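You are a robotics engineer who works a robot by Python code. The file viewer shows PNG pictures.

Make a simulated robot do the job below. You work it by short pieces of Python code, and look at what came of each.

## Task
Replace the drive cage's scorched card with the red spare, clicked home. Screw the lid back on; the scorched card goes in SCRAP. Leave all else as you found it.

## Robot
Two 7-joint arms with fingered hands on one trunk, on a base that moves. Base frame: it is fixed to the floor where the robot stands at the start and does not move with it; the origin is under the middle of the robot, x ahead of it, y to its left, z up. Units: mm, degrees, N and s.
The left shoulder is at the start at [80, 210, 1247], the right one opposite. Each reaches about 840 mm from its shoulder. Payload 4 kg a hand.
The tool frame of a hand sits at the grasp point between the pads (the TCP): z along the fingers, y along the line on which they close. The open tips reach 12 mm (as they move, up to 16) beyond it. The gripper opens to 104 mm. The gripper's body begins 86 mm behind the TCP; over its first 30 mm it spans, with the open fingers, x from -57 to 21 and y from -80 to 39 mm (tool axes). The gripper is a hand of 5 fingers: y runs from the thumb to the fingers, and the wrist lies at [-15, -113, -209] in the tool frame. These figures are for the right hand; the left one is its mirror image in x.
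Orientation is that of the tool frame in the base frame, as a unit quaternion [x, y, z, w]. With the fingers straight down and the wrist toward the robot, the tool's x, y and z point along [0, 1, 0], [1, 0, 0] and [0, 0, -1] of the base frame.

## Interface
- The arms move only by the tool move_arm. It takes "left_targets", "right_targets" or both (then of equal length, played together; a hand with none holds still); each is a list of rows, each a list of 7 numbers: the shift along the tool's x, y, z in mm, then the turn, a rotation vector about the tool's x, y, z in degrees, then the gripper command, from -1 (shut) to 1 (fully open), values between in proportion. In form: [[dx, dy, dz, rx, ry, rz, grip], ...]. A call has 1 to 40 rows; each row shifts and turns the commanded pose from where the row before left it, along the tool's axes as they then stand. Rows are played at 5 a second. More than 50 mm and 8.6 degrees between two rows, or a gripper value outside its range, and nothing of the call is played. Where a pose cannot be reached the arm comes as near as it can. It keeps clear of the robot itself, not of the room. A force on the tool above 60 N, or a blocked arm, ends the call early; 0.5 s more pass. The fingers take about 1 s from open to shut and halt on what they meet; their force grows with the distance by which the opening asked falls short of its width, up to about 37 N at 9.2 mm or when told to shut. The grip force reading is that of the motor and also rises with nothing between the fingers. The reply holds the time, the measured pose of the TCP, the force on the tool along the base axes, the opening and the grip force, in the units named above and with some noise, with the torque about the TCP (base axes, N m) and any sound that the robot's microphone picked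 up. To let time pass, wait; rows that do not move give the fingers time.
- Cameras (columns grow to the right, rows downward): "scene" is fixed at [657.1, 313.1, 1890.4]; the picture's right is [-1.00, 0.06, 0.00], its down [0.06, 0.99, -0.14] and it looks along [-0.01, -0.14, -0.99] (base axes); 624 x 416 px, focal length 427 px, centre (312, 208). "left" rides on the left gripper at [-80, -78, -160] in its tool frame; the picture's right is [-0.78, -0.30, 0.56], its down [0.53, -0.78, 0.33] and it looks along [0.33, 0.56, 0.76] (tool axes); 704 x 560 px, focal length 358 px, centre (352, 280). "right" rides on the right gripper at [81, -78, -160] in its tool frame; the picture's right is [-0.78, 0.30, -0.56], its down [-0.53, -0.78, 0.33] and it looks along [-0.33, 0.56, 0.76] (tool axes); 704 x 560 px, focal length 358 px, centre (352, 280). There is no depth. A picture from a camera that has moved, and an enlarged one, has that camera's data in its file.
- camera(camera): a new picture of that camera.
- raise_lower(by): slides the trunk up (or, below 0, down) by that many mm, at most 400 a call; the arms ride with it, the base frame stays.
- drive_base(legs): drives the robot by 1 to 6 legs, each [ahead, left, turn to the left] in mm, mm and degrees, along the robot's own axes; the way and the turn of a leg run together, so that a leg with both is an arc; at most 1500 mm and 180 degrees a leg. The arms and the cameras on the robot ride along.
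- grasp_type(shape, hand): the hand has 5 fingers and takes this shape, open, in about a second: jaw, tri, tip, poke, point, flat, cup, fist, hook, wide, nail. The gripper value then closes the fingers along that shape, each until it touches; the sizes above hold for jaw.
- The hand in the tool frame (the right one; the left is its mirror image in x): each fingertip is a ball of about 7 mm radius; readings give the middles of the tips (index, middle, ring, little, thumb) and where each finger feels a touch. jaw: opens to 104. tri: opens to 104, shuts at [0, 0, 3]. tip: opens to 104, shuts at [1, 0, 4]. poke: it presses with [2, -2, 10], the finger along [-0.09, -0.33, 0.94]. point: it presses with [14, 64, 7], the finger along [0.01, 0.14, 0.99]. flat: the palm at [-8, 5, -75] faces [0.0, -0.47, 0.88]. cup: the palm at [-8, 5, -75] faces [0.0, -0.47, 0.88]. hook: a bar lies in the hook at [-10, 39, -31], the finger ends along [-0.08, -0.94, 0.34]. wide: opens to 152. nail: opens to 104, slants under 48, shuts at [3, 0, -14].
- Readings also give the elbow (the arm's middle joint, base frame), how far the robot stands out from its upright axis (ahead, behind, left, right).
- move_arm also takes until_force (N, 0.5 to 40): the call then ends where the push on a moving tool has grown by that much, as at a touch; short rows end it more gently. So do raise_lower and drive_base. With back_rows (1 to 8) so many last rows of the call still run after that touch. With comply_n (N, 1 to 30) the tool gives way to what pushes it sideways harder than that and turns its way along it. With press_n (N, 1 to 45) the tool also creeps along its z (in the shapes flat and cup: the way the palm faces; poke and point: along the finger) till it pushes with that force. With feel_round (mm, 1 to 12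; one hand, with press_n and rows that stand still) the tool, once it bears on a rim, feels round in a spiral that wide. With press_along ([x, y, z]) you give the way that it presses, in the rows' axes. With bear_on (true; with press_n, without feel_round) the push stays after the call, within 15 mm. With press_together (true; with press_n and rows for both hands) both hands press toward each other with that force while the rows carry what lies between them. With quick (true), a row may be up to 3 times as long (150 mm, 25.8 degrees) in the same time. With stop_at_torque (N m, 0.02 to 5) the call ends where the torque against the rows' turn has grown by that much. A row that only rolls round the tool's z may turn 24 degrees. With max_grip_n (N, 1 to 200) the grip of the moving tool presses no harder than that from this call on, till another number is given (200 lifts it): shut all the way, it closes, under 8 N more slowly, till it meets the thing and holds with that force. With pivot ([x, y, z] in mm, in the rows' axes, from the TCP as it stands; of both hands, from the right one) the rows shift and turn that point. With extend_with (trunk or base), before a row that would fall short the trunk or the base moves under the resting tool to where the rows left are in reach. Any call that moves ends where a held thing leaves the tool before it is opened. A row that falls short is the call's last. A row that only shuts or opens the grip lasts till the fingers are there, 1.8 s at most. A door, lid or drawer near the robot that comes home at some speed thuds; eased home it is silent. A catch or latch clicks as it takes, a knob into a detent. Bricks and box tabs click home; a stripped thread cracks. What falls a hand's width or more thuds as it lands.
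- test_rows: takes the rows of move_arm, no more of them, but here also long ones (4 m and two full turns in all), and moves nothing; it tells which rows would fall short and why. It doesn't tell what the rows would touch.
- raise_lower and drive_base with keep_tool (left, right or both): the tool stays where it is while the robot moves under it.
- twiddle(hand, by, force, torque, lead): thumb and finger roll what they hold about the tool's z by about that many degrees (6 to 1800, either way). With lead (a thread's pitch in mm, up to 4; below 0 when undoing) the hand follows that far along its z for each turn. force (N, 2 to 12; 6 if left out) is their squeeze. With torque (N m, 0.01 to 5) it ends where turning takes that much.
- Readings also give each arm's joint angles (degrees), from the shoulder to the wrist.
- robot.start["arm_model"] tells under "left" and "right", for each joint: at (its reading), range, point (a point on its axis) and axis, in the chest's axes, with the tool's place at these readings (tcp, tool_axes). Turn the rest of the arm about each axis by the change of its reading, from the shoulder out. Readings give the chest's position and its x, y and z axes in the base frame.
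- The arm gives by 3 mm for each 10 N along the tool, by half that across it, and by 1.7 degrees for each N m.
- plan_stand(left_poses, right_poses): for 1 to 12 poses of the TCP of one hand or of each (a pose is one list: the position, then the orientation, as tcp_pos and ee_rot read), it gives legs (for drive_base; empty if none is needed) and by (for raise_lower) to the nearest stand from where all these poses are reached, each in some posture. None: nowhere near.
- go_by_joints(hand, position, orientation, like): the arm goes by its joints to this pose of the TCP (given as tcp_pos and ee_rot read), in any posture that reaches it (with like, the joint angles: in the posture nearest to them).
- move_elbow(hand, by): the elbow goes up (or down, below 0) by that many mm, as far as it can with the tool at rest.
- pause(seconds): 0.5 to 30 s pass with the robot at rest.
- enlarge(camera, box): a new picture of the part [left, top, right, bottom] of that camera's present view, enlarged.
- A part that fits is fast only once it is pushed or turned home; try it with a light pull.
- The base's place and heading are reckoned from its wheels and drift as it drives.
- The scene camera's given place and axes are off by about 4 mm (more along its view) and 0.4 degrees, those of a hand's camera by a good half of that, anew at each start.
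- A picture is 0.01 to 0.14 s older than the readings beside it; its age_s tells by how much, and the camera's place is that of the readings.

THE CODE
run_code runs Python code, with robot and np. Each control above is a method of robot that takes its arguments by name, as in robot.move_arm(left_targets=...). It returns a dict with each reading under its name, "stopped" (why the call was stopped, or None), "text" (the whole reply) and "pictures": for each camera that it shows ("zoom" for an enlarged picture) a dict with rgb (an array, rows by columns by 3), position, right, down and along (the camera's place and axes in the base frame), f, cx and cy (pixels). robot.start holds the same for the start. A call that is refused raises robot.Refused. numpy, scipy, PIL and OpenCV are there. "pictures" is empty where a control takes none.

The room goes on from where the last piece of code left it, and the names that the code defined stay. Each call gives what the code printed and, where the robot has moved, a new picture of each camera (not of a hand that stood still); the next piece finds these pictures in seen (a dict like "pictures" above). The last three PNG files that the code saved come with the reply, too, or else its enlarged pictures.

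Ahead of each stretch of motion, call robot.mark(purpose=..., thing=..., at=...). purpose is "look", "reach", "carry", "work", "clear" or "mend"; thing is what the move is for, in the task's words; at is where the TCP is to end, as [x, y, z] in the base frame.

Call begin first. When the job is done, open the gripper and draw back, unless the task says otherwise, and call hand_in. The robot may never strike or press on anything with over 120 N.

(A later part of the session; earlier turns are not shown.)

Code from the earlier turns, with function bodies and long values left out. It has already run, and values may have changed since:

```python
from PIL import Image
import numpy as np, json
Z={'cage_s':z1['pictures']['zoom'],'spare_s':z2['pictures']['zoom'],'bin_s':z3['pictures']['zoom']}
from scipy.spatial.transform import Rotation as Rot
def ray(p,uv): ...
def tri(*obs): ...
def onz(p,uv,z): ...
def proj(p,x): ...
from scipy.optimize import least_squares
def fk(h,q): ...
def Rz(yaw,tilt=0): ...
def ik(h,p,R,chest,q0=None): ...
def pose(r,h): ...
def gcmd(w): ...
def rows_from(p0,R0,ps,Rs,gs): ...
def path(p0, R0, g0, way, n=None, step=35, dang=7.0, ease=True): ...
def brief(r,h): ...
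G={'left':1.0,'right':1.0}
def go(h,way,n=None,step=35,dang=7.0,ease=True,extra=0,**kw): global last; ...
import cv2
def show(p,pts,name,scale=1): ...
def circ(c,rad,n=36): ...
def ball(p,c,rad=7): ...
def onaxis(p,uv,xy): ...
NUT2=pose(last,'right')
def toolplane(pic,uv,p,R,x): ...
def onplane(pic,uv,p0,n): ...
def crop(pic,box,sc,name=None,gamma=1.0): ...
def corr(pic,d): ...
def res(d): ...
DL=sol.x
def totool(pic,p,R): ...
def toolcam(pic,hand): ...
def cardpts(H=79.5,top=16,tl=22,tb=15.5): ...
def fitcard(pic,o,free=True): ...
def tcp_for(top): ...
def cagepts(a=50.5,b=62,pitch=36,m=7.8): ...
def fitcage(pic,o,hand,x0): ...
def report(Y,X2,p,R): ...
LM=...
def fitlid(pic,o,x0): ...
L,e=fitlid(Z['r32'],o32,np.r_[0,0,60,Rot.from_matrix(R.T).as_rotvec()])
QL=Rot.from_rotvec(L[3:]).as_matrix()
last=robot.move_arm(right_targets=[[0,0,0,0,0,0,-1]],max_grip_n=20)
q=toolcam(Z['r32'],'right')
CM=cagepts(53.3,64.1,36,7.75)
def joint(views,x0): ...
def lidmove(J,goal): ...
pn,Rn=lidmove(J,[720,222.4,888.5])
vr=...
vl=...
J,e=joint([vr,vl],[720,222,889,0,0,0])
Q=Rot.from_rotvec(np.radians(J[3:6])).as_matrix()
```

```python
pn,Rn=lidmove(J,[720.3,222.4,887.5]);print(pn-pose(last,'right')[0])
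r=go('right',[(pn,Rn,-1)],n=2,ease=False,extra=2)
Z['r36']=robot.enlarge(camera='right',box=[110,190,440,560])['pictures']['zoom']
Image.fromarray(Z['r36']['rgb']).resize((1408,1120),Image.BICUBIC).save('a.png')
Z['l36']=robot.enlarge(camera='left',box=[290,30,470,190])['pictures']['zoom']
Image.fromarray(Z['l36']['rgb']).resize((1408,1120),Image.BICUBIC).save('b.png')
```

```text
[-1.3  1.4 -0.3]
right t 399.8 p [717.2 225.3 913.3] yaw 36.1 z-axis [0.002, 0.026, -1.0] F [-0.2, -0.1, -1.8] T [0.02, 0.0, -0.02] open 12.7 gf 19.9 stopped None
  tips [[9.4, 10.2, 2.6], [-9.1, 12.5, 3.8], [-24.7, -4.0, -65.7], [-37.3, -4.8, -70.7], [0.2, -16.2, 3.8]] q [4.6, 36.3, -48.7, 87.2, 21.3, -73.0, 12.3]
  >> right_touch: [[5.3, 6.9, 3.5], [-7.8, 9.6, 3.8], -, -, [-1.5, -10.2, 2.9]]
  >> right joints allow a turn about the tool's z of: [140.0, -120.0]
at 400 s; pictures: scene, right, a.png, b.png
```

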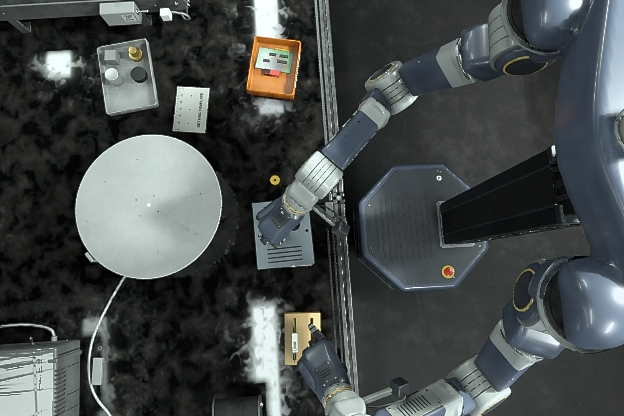

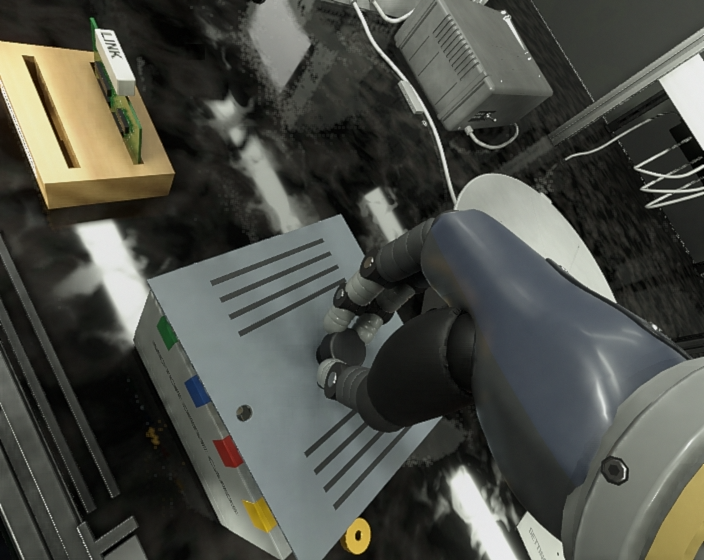

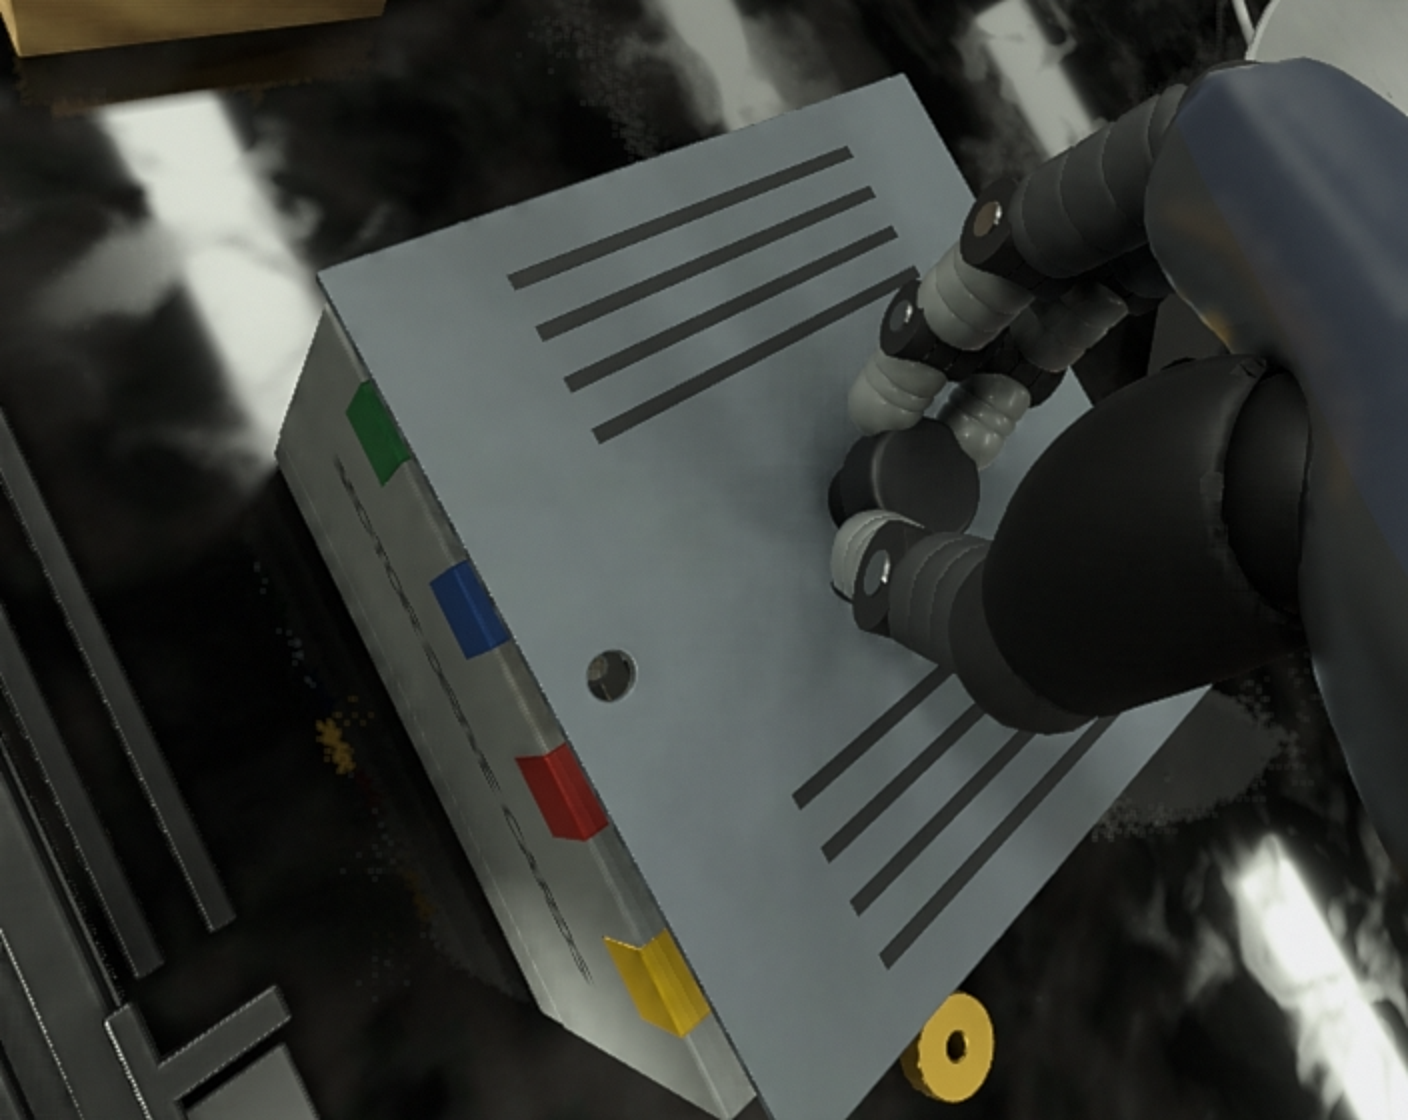

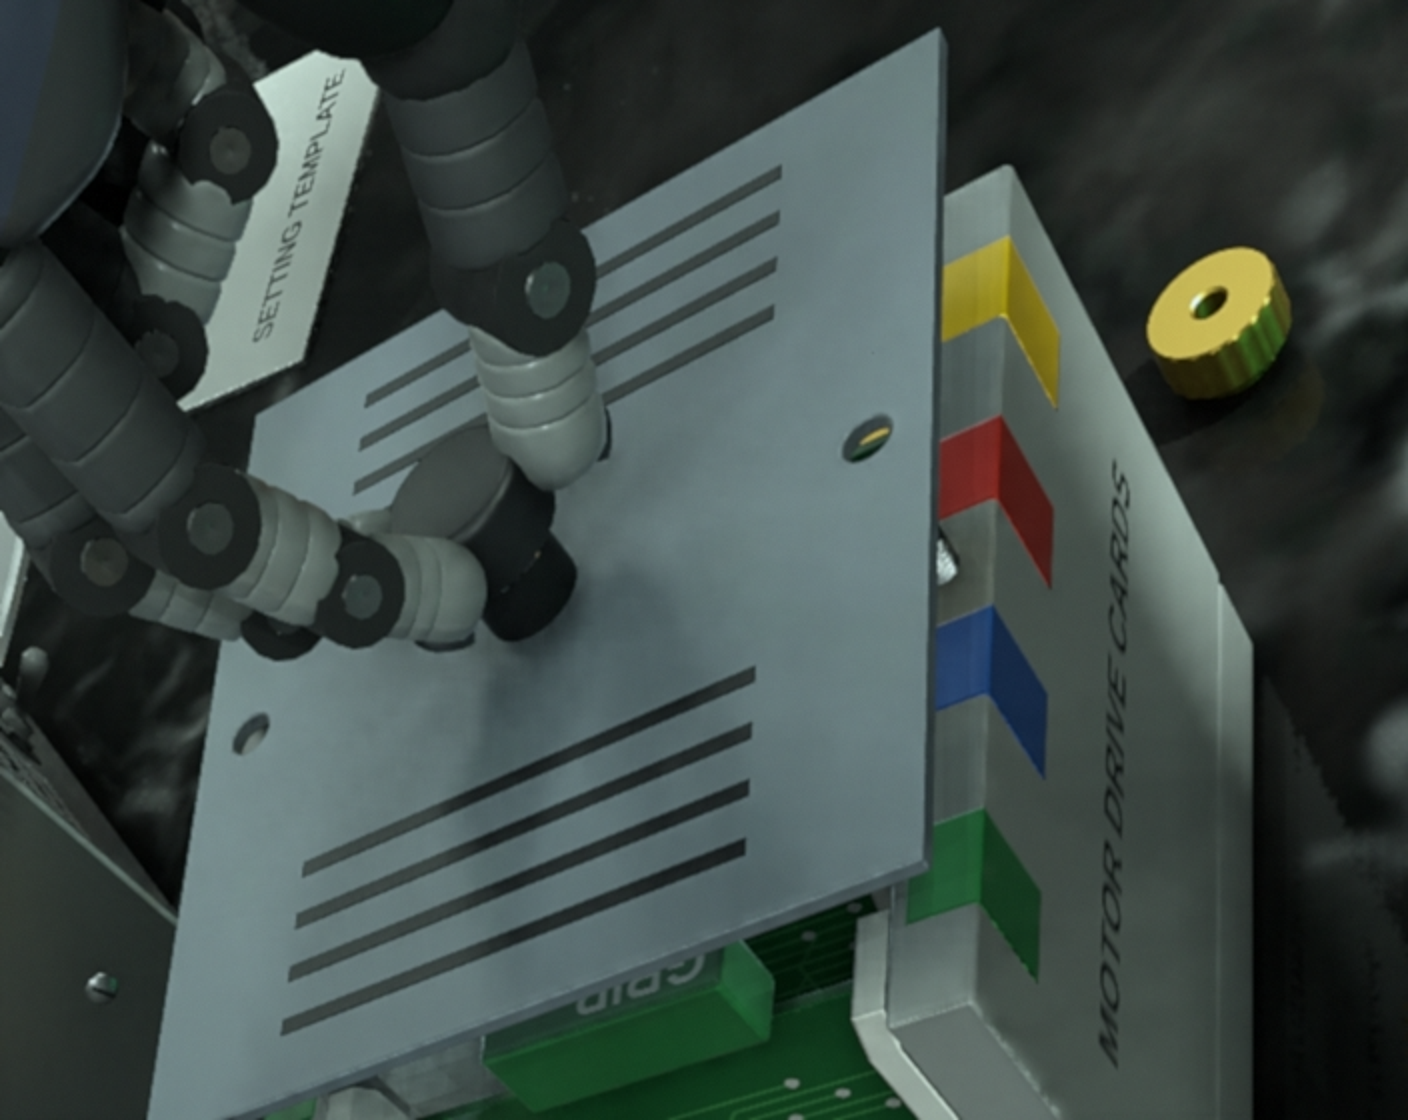

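```python
def lidtrack(ref,new,pts):
    a=cv2.cvtColor(ref['rgb'],cv2.COLOR_RGB2GRAY);b=cv2.cvtColor(new['rgb'],cv2.COLOR_RGB2GRAY)
    P=np.array(pts,np.float32).reshape(-1,1,2)
    n,st,er=cv2.calcOpticalFlowPyrLK(a,b,P,None,winSize=(25,25),maxLevel=3)
    return n.reshape(-1,2)
o36=dict(np_=(318,272),fp=(904,72),hn=(612,675),v1n=(511,282),v1f=(851,152),v4n=(596,436),v5n=(796,802),v8n=(884,961))
base=np.array(list(o36.values()))/2
last=robot.move_arm(right_targets=[[0,0,0,0,0,0,-1]]*4,max_grip_n=9);brief(last,'right')
for i in range(3):
    z=robot.enlarge(camera='right',box=[110,190,440,560])['pictures']['zoom']
    print((lidtrack(Z['r36'],z,base)*2-base*2).round(0).tolist())
    if i<2: last=robot.pause(seconds=0.8);print(last['right_fingertips'],last['right_gripper_force'])
Z['r37']=z
Image.fromarray(Z['r37']['rgb']).resize((1408,1120),Image.BICUBIC).save('a.png')
Z['l37']=robot.enlarge(camera='left',box=[290,30,470,190])['pictures']['zoom']
Image.fromarray(Z['l37']['rgb']).resize((1408,1120),Image.BICUBIC).save('b.png')
```

```text
right t 403.4 p [717.2 225.3 913.4] yaw 36.1 z-axis [0.002, 0.026, -1.0] F [0.4, -0.2, -1.9] T [0.02, 0.0, -0.01] open 12.7 gf 9.9 stopped None
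  tips [[7.5, 11.2, 2.6], [-8.8, 14.1, 4.0], [-24.7, -4.0, -65.7], [-37.3, -4.8, -70.7], [-1.9, -16.9, 3.5]] q [4.6, 36.3, -48.7, 87.2, 21.3, -73.0, 12.3]
  >> right_touch: [[4.0, 8.4, 3.8], [-6.8, 10.3, 3.4], -, -, [-1.9, -12.5, 3.8]]
  >> right joints allow a turn about the tool's z of: [140.0, -120.0]
[[10.0, 30.0], [-27.0, -13.0], [16.0, 27.0], [-19.0, 33.0], [-23.0, -4.0], [-4.0, 28.0], [22.0, 5.0], [30.0, -11.0]]
[[7.5, 11.2, 2.6], [-8.8, 14.1, 4.0], [-24.7, -4.0, -65.7], [-37.3, -4.8, -70.7], [-1.2, -16.9, 3.7]] 9.5
[[7.0, 26.0], [-21.0, -6.0], [10.0, 20.0], [-14.0, 24.0], [-18.0, 0.0], [-4.0, 20.0], [15.0, 5.0], [23.0, -5.0]]
[[7.5, 11.2, 2.6], [-8.8, 14.1, 4.0], [-24.7, -4.0, -65.7], [-37.3, -4.8, -70.7], [-1.2, -16.9, 3.7]] 9.0
[[7.0, 26.0], [-21.0, -5.0], [10.0, 20.0], [-14.0, 23.0], [-17.0, 0.0], [-4.0, 20.0], [15.0, 5.0], [22.0, -5.0]]
at 406 s; pictures: scene, a.png, b.png
```

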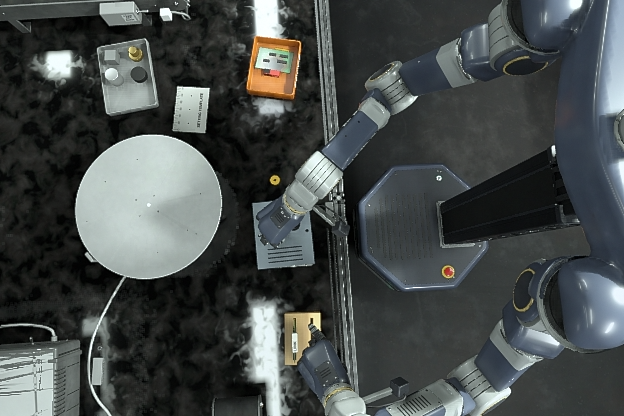

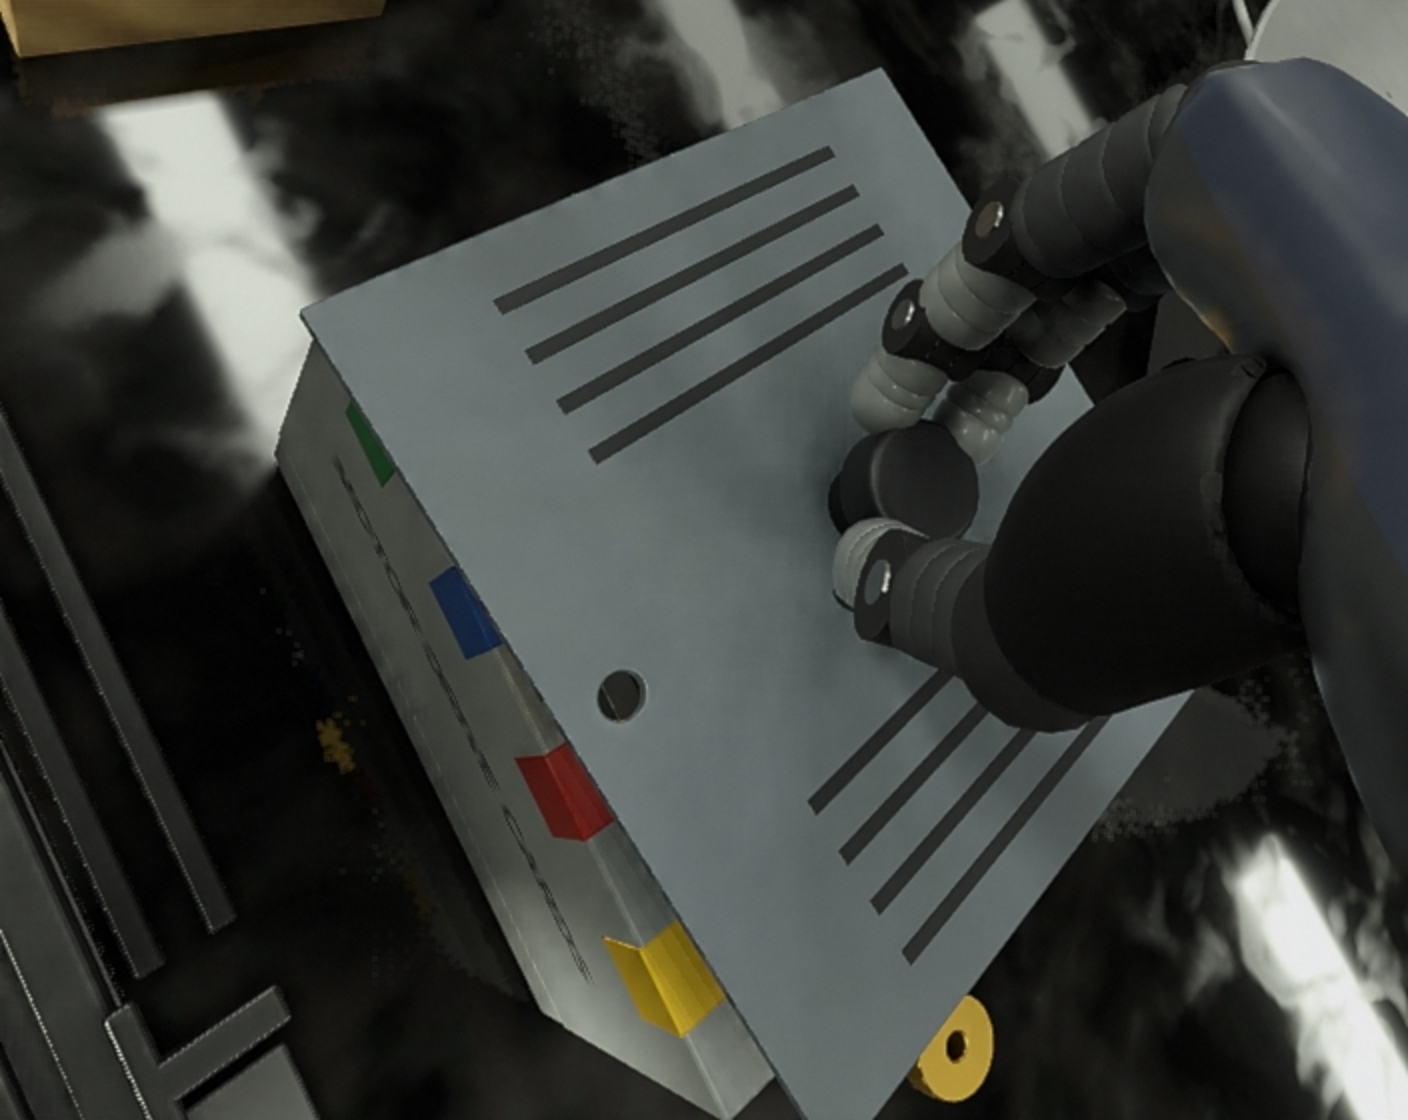

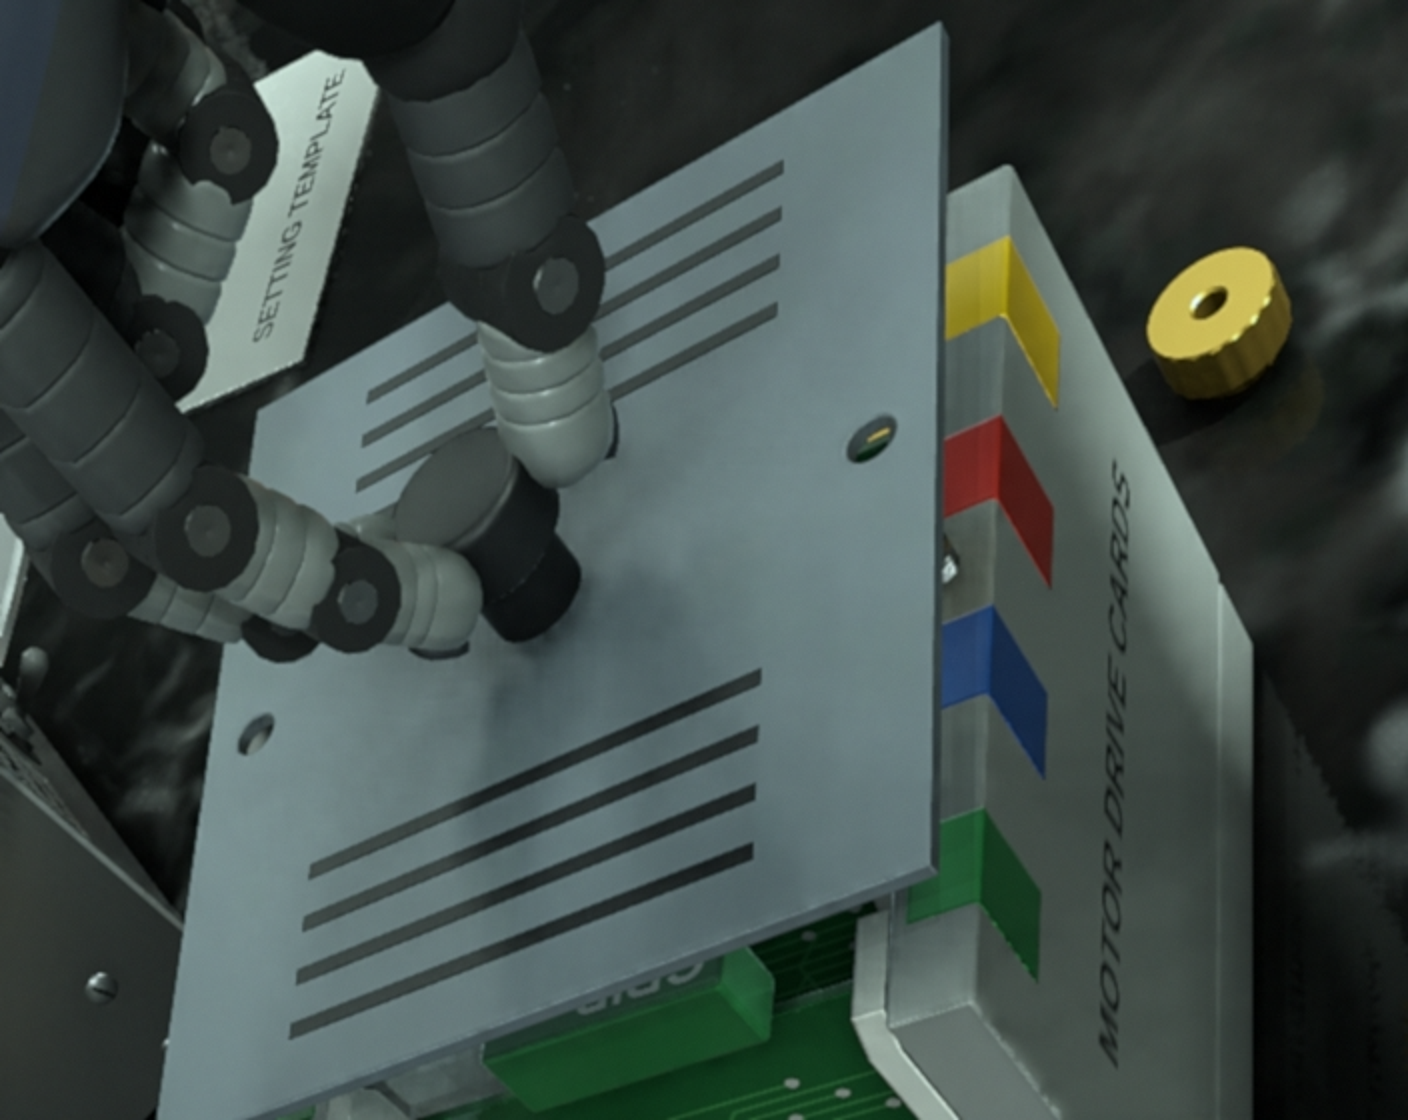

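```python
vr=(Z['r37'],dict(np_=(300,313),fp=(882,67),hn=(622,695),k=(926,478),v1n=(497,306),v1f=(832,151),v4n=(593,457),v4f=(906,269),v5n=(811,808),v8n=(906,957)),
    {'ngo-':(402,464),'nbo+':(455,568),'nbo-':(493,648),'nro+':(546,758),'nro-':(586,841),'nyo+':(641,948),'nyo-':(681,1037)})
vr[2].pop('ngo-');vr[2].pop('nbo+')
vl=(corr(Z['l37'],DL),dict(np_=(931,867),nm=(940,20),fm=(258,410),hn=(872,438),hf=(256,734),v1n=(752,850),v1f=(290,1031),v4n=(761,676),v4f=(310,872),v5n=(777,309),v8n=(783,167)),vl[2])
J,e=joint([vr,vl],[720,222,889,0,0,0]);print(np.round(J,3).tolist(),e)
Q=Rot.from_rotvec(np.radians(J[3:6])).as_matrix();print('holes',J[:3]+Q@np.array(LM['hn'])*(1+J[-1]),J[:3]+Q@np.array(LM['hf'])*(1+J[-1]))
pn,Rn=lidmove(J,[720.3,222.4,887]);print(pn-pose(last,'right')[0],np.degrees(Rot.from_matrix(Rn@pose(last,'right')[1].T).as_rotvec()))
```

```text
[722.12, 219.563, 886.101, 0.48, -0.342, 3.031, 0.848, -2.197, 3.721, -1.295, 0.569, 1.971, 1.658, -1.24, -2.202, -0.55, -0.189, 0.088, 0.007] 1.530827962417122
holes [665.5 216.6 885.7] [778.7 222.6 886.5]
[-1.3  3.3  0.9] [-0.5  0.3 -3. ]
at 406 s; pictures: none, as the robot has not moved
```

```python
for vs in ([vr],[vl]):
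    Jx,e=joint(vs,[720,222,889,0,0,0]);print(np.round(Jx,2).tolist(),round(e,2))
br=np.array([vr[1][k] for k in('np_','fp','v8n')])/2;bl=np.array([vl[1][k] for k in('np_','nm','hf','v1f')])/2
for i in range(5):
    a=robot.enlarge(camera='right',box=[110,190,440,560]);b=robot.enlarge(camera='left',box=[290,30,470,190])
    za,zb=a['pictures']['zoom'],b['pictures']['zoom']
    print(a.get('time'),za['age_s'],(lidtrack(Z['r37'],za,br)*2-br*2).round(0).tolist(),zb['age_s'],(lidtrack(Z['l37'],zb,bl)*2-bl*2).round(0).tolist())
    if i in(1,2,3): last=robot.pause(seconds=0.5+0.13*i);print(last['time'],last['right_fingertips'][:2],last['right_fingertips'][4])
Z['r38'],Z['l38']=za,zb
Image.fromarray(za['rgb']).resize((1408,1120),Image.BICUBIC).save('a.png')
Image.fromarray(zb['rgb']).resize((1408,1120),Image.BICUBIC).save('b.png')
```

```text
[720.71, 222.59, 887.79, 0.67, -1.19, 5.84, -0.35, -0.01, 1.65, 0.07, 0.04, 0.12, 0.0] 0.52
[720.98, 220.21, 886.67, 0.37, 0.07, 2.26, -0.89, 0.44, 1.13, -0.12, 0.15, 0.35, -0.0] 0.72
None 0.023 [[4.0, -20.0], [14.0, 4.0], [-18.0, 3.0]] 0.021 [[10.0, -10.0], [-6.0, 12.0], [-4.0, 4.0], [-0.0, -1.0]]
None 0.017 [[3.0, -14.0], [14.0, 4.0], [-18.0, 3.0]] 0.014 [[11.0, -8.0], [-6.0, 12.0], [-4.0, 4.0], [1.0, -1.0]]
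408.4 [[7.5, 11.2, 2.6], [-8.8, 14.1, 4.0]] [0.4, -17.6, 3.3]
None 0.022 [[2.0, -30.0], [14.0, 3.0], [-18.0, 2.0]] 0.019 [[10.0, -9.0], [-6.0, 12.0], [-4.0, 4.0], [-0.0, -0.0]]
409.3 [[7.5, 11.2, 2.6], [-8.8, 14.1, 4.0]] [0.4, -17.6, 3.3]
None 0.017 [[3.0, -9.0], [14.0, 4.0], [-18.0, 4.0]] 0.025 [[10.0, -9.0], [-6.0, 12.0], [-4.0, 4.0], [0.0, -1.0]]
410.3 [[7.5, 11.2, 2.6], [-8.8, 14.1, 4.0]] [0.4, -17.6, 3.3]
None 0.033 [[4.0, -17.0], [14.0, 4.0], [-18.0, 3.0]] 0.03 [[10.0, -9.0], [-6.0, 12.0], [-4.0, 4.0], [1.0, -1.0]]
at 410 s; pictures: scene, a.png, b.png
```

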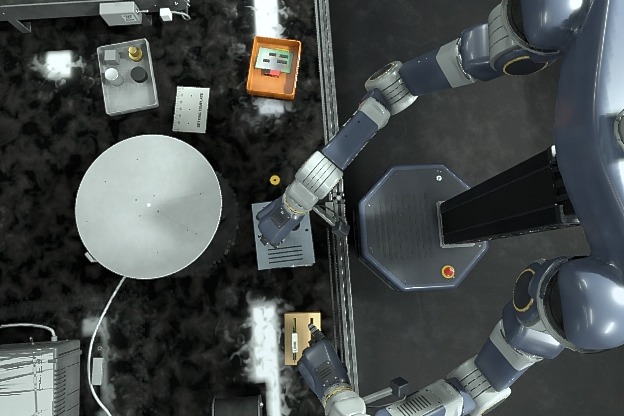

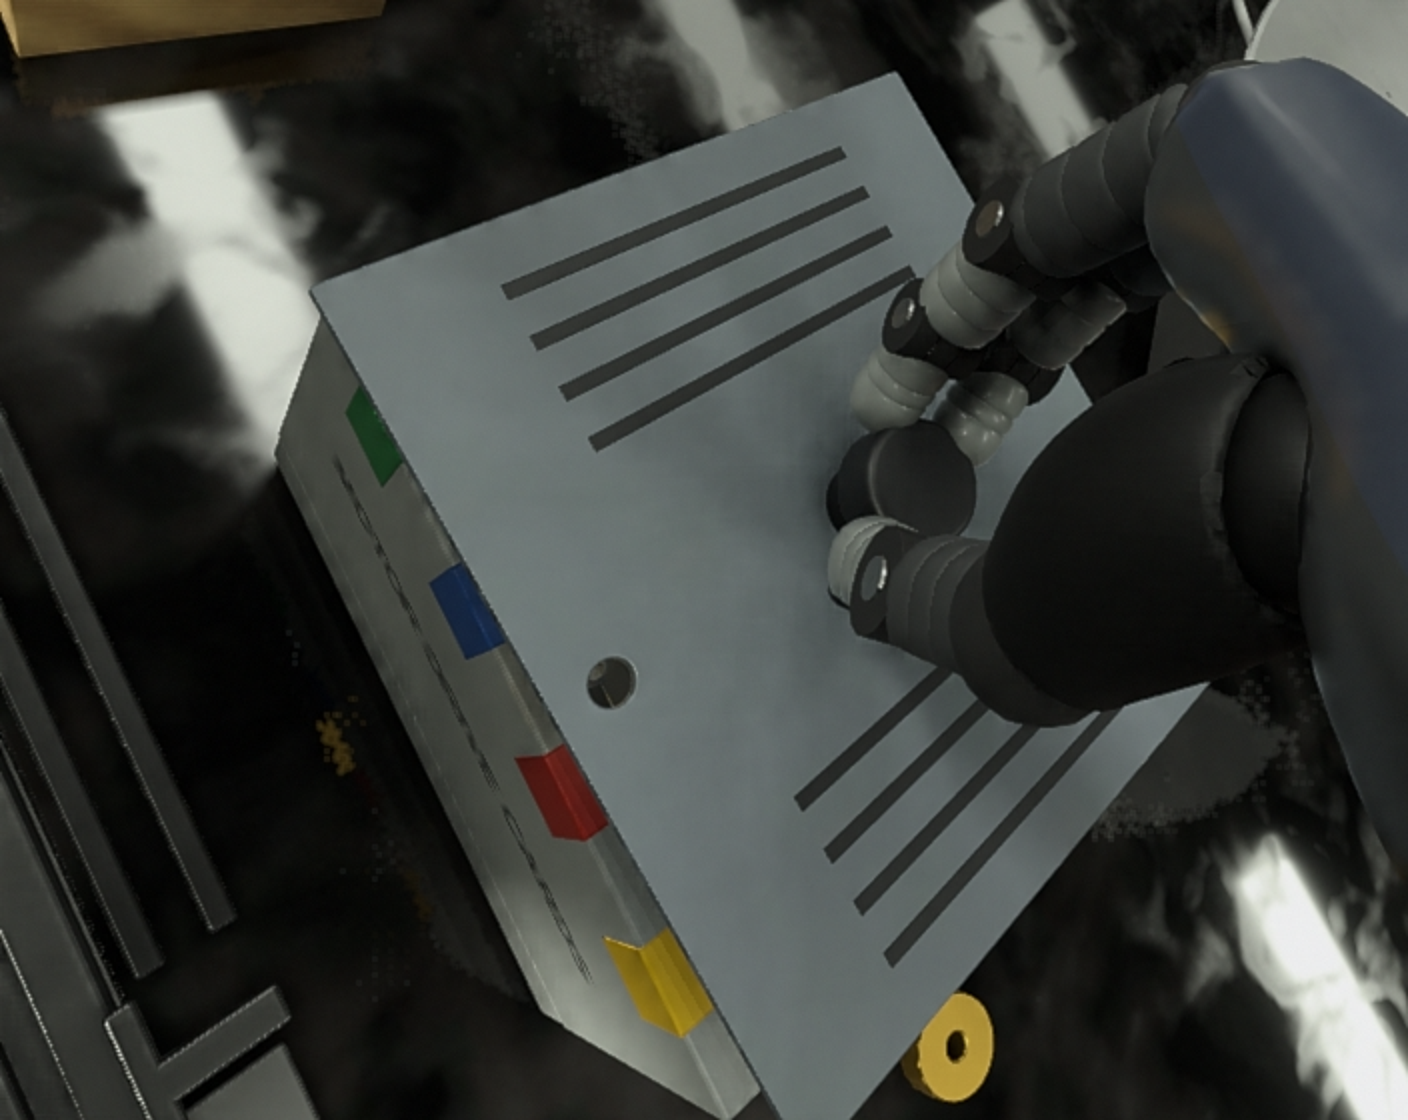

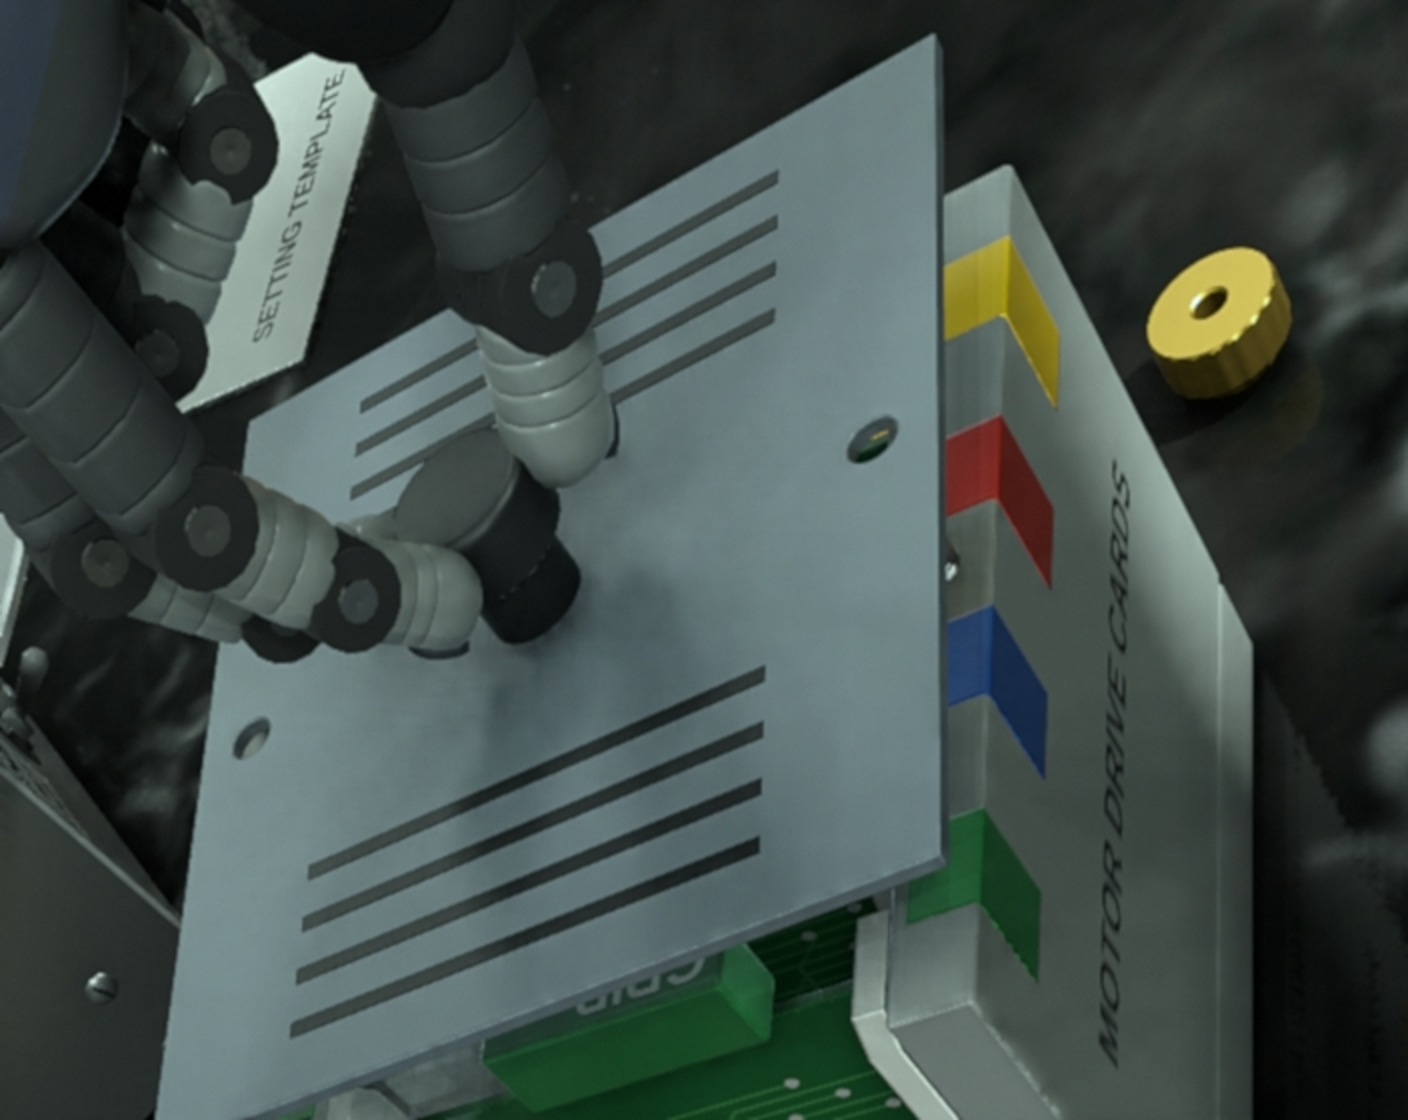

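```python
vr=(Z['r38'],dict(np_=(310,291),fp=(896,71),hn=(612,682),k=(923,477),v1n=(504,292),v1f=(843,153),v4n=(592,444),v4f=(912,272),v5n=(798,803),v8n=(888,960)),
    {'nbo-':(493,648),'nro+':(546,758),'nro-':(586,841),'nyo+':(641,948),'nyo-':(681,1037)})
vl=(corr(Z['l38'],DL),dict(np_=(941,858),nm=(934,33),fm=(248,418),hn=(873,439),hf=(252,738),v1n=(759,845),v1f=(290,1031),v4n=(765,673),v4f=(309,873),v5n=(775,315),v8n=(778,177)),vl[2])
for vs in ([vr],[vl],[vr,vl]):
    J,e=joint(vs,[720,222,889,0,0,0]);print(np.round(J,2).tolist(),round(e,2))
Q=Rot.from_rotvec(np.radians(J[3:6])).as_matrix();print('holes',J[:3]+Q@np.array(LM['hn'])*(1+J[-1]),J[:3]+Q@np.array(LM['hf'])*(1+J[-1]))
print('stud top seen by right',[onz(corr(vr[0],J[6:12]),(596/2,671/2),z) for z in (880,882.5)])
pn,Rn=lidmove(J,[720.3,222.4,886.5]);print(pn-pose(last,'right')[0],np.degrees(Rot.from_matrix(Rn@pose(last,'right')[1].T).as_rotvec()))
```

```text
[720.63, 222.97, 887.48, 0.47, -1.64, 3.55, -0.36, -0.01, 1.66, 0.07, 0.04, 0.12, 0.0] 0.5
[721.4, 220.17, 886.36, 0.88, -0.82, 3.37, -0.89, 0.44, 1.13, -0.12, 0.15, 0.35, 0.0] 0.72
[719.72, 222.83, 888.65, 0.89, -1.01, 3.44, 0.3, -0.17, 2.11, -0.07, -0.1, 0.28, -0.11, 0.35, 0.57, -0.15, 0.0, 0.37, -0.01] 0.68
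holes [664.  219.5 887.6] [775.4 226.2 889.7]
stud top seen by right [array([664.8, 221.6, 880. ]), array([664.1, 221.9, 882.5])]
[ 1.2  0.1 -2.2] [-0.9  1.  -3.4]
at 410 s; pictures: none, as the robot has not moved
```

```python
pn,Rn=lidmove(J,[720.2,222.4,887.8]);p,R=pose(last,'right')
rows=rows_from(p,R,[pn,pn]+[pn-[0,0,d] for d in (2,4,6,8,11,15,19,22,24.5)],[Rn]*11,[-1]*11)
last=robot.move_arm(right_targets=rows,until_force=3.5);brief(last,'right')
Z['r39']=robot.enlarge(camera='right',box=[110,190,440,560])['pictures']['zoom']
Z['l39']=robot.enlarge(camera='left',box=[290,30,470,190])['pictures']['zoom']
```

```text
right t 415.1 p [717.7 226.4 891.6] yaw 32.6 z-axis [-0.017, 0.011, -1.0] F [0.8, 0.1, 0.3] T [0.04, -0.02, 0.02] open 12.5 gf 9.4 stopped stopped in row 11 (right hand): the force on the tool changed by as much as was asked; the commanded pose now lies on the row's line, as far along as the tool got
  tips [[7.8, 10.5, 4.3], [-8.8, 14.1, 4.0], [-24.7, -4.0, -65.7], [-37.3, -4.8, -70.7], [-0.3, -17.6, 3.2]] q [3.0, 35.0, -48.7, 84.6, 17.9, -71.8, 16.1]
  >> right_touch: [[3.9, 8.1, 3.3], [-7.1, 10.0, 4.2], -, -, [-1.7, -11.5, 3.7]]
  >> right joints allow a turn about the tool's z of: [130.0, -120.0]
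  >> stopped in row 11 (right hand): the force on the tool changed by as much as was asked; the commanded pose now lies on the row's line, as far along as the tool got
at 415 s; pictures: scene, right, 189_zoom.png, 190_zoom.png
```

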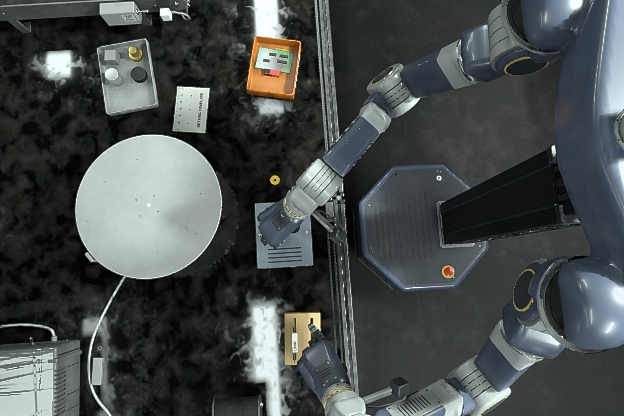

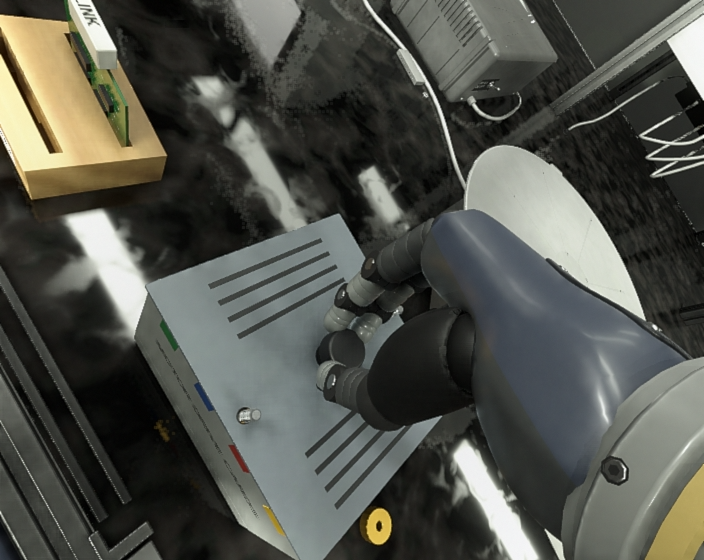

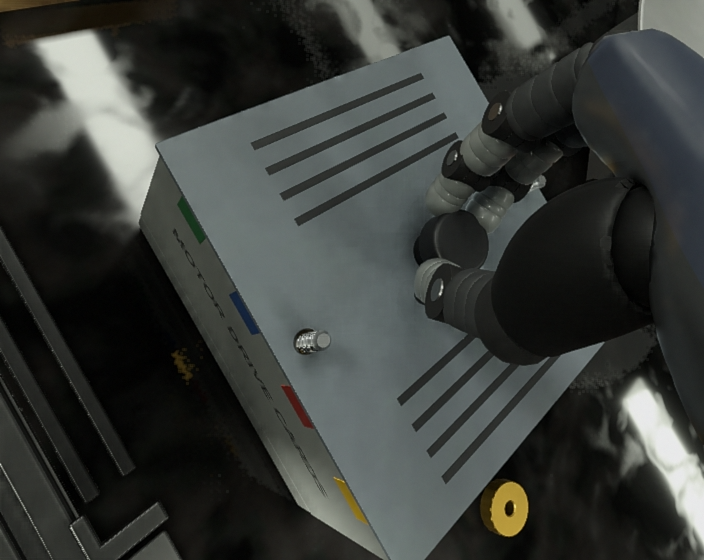

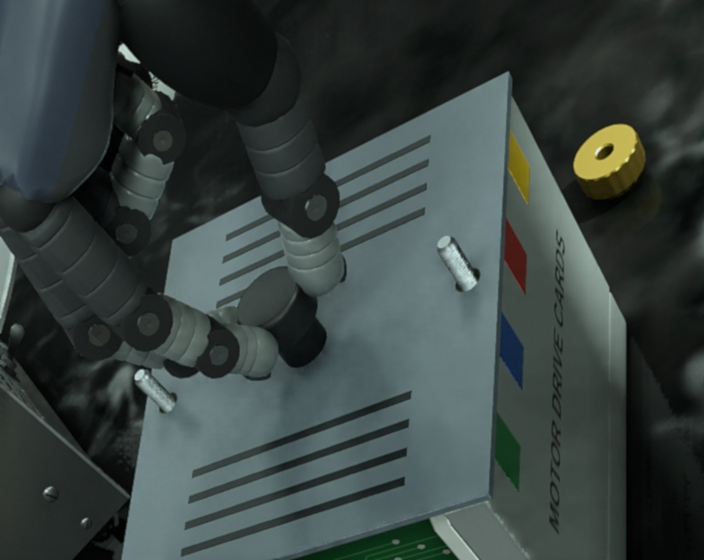

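```python
robot.mark(purpose='clear',thing="lid",at=[718,226,925])
last=robot.move_arm(right_targets=[[0,0,0,0,0,0,gcmd(42)]]);G['right']=gcmd(42)
p,R=pose(last,'right')
robot.mark(purpose='reach',thing="lid's far thumb nut",at=[740.4,68,767])
r=go('right',[(p+[0,0,30],R,gcmd(46)),(np.array([730,130,922.]),Rz(26),gcmd(65)),(np.array([739,74,870.]),Rz(21),gcmd(85)),(np.array([740.4,68,805.]),Rz(20),gcmd(96))],step=32)
last=robot.grasp_type(shape='tip',hand='right');G['right']=1;brief(last,'right')
Z['r40']=robot.enlarge(camera='right',box=[240,290,380,420])['pictures']['zoom']
Z['s40']=robot.enlarge(camera='scene',box=[242,195,326,275])['pictures']['zoom']
```

```text
right t 419.1 p [739.9  69.  804.4] yaw 20.3 z-axis [-0.0, 0.003, -1.0] F [0.4, -0.4, 0.1] T [-0.02, -0.02, 0.01] open 94.5 gf 0.0 stopped None
  tips [[9.2, 55.2, 3.8], [-8.1, 54.6, 4.8], [-25.0, -7.7, -55.7], [-36.0, -8.2, -62.7], [-0.6, -56.2, 1.6]] q [24.9, 18.9, -45.2, 83.3, 13.7, -59.6, -0.4]
  >> right joints allow a turn about the tool's z of: [150.0, -120.0]
right t 420.0 p [740.   69.4 804. ] yaw 20.1 z-axis [0.001, 0.002, -1.0] F [0.1, -1.3, -0.3] T [-0.02, 0.02, 0.02] open 98.6 gf 0.0 stopped None
  tips [[0.3, 57.7, 1.4], [-9.2, -3.3, -40.8], [-25.0, -7.7, -55.7], [-36.0, -8.2, -62.7], [0.1, -59.2, 2.1]] q [24.8, 18.9, -45.2, 83.4, 13.6, -59.5, -0.2]
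at 420 s; pictures: scene, right, 195_zoom.png, 196_zoom.png
```

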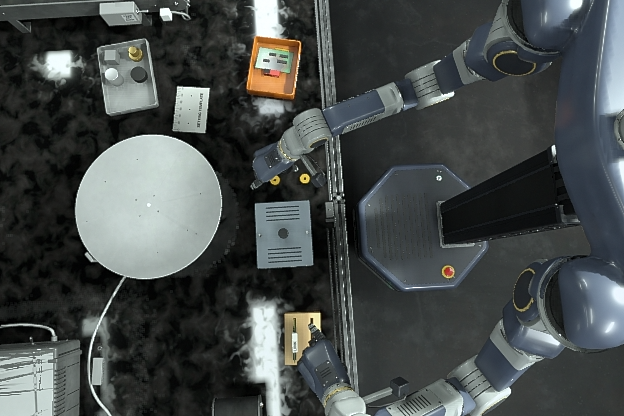

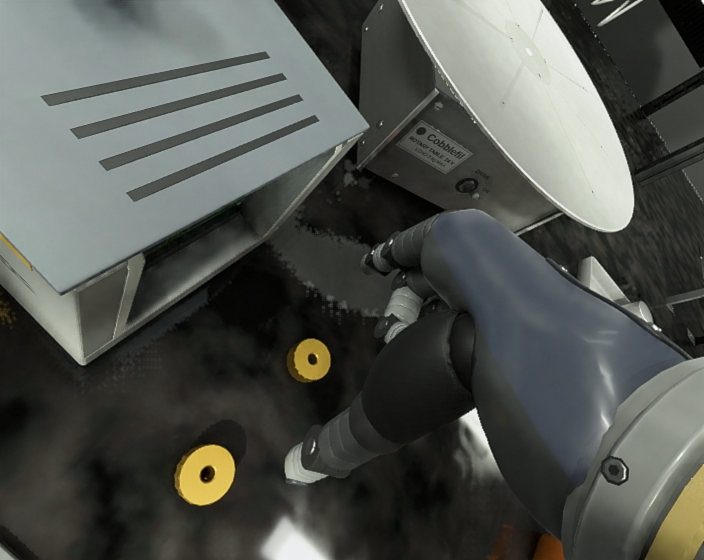

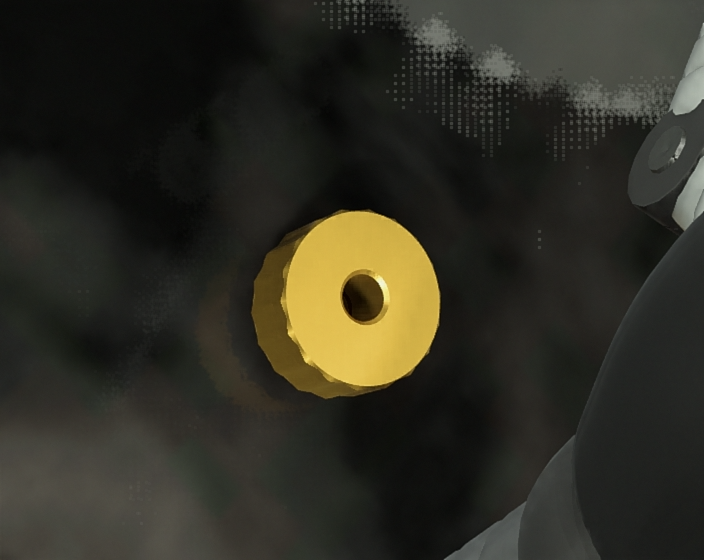

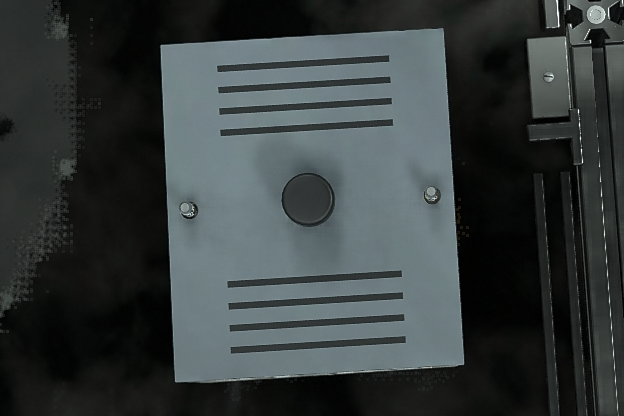

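```python
c=onz(Z['r40'],(365,296),768.4);print(c,NUT2[0])
tgt=np.array([(2*c[0]+740.4)/3,(2*c[1]+67.8)/3,767.0])
r=go('right',[(tgt+[0,0,14],Rz(20),gcmd(44)),(tgt,Rz(20),gcmd(35))],n=6,extra=1)
Z['r41']=robot.enlarge(camera='right',box=[270,260,450,420])['pictures']['zoom']
```

```text
[740.3  69.7 768.4] [740.4  67.8 766.9]
right t 423.9 p [742.5  67.8 768.1] yaw 19.8 z-axis [0.0, 0.0, -1.0] F [-0.3, 0.3, -0.1] T [0.01, 0.03, 0.0] open 33.4 gf 0.2 stopped None
  tips [[1.7, 20.8, 3.8], [-9.4, -3.8, -48.3], [-24.4, -7.1, -55.8], [-36.0, -8.2, -62.7], [0.0, -23.5, 3.0]] q [24.3, 17.7, -45.0, 77.4, 13.1, -53.0, -1.0]
  >> right joints allow a turn about the tool's z of: [130.0, -110.0]
at 424 s; pictures: scene, right, 199_zoom.png
```

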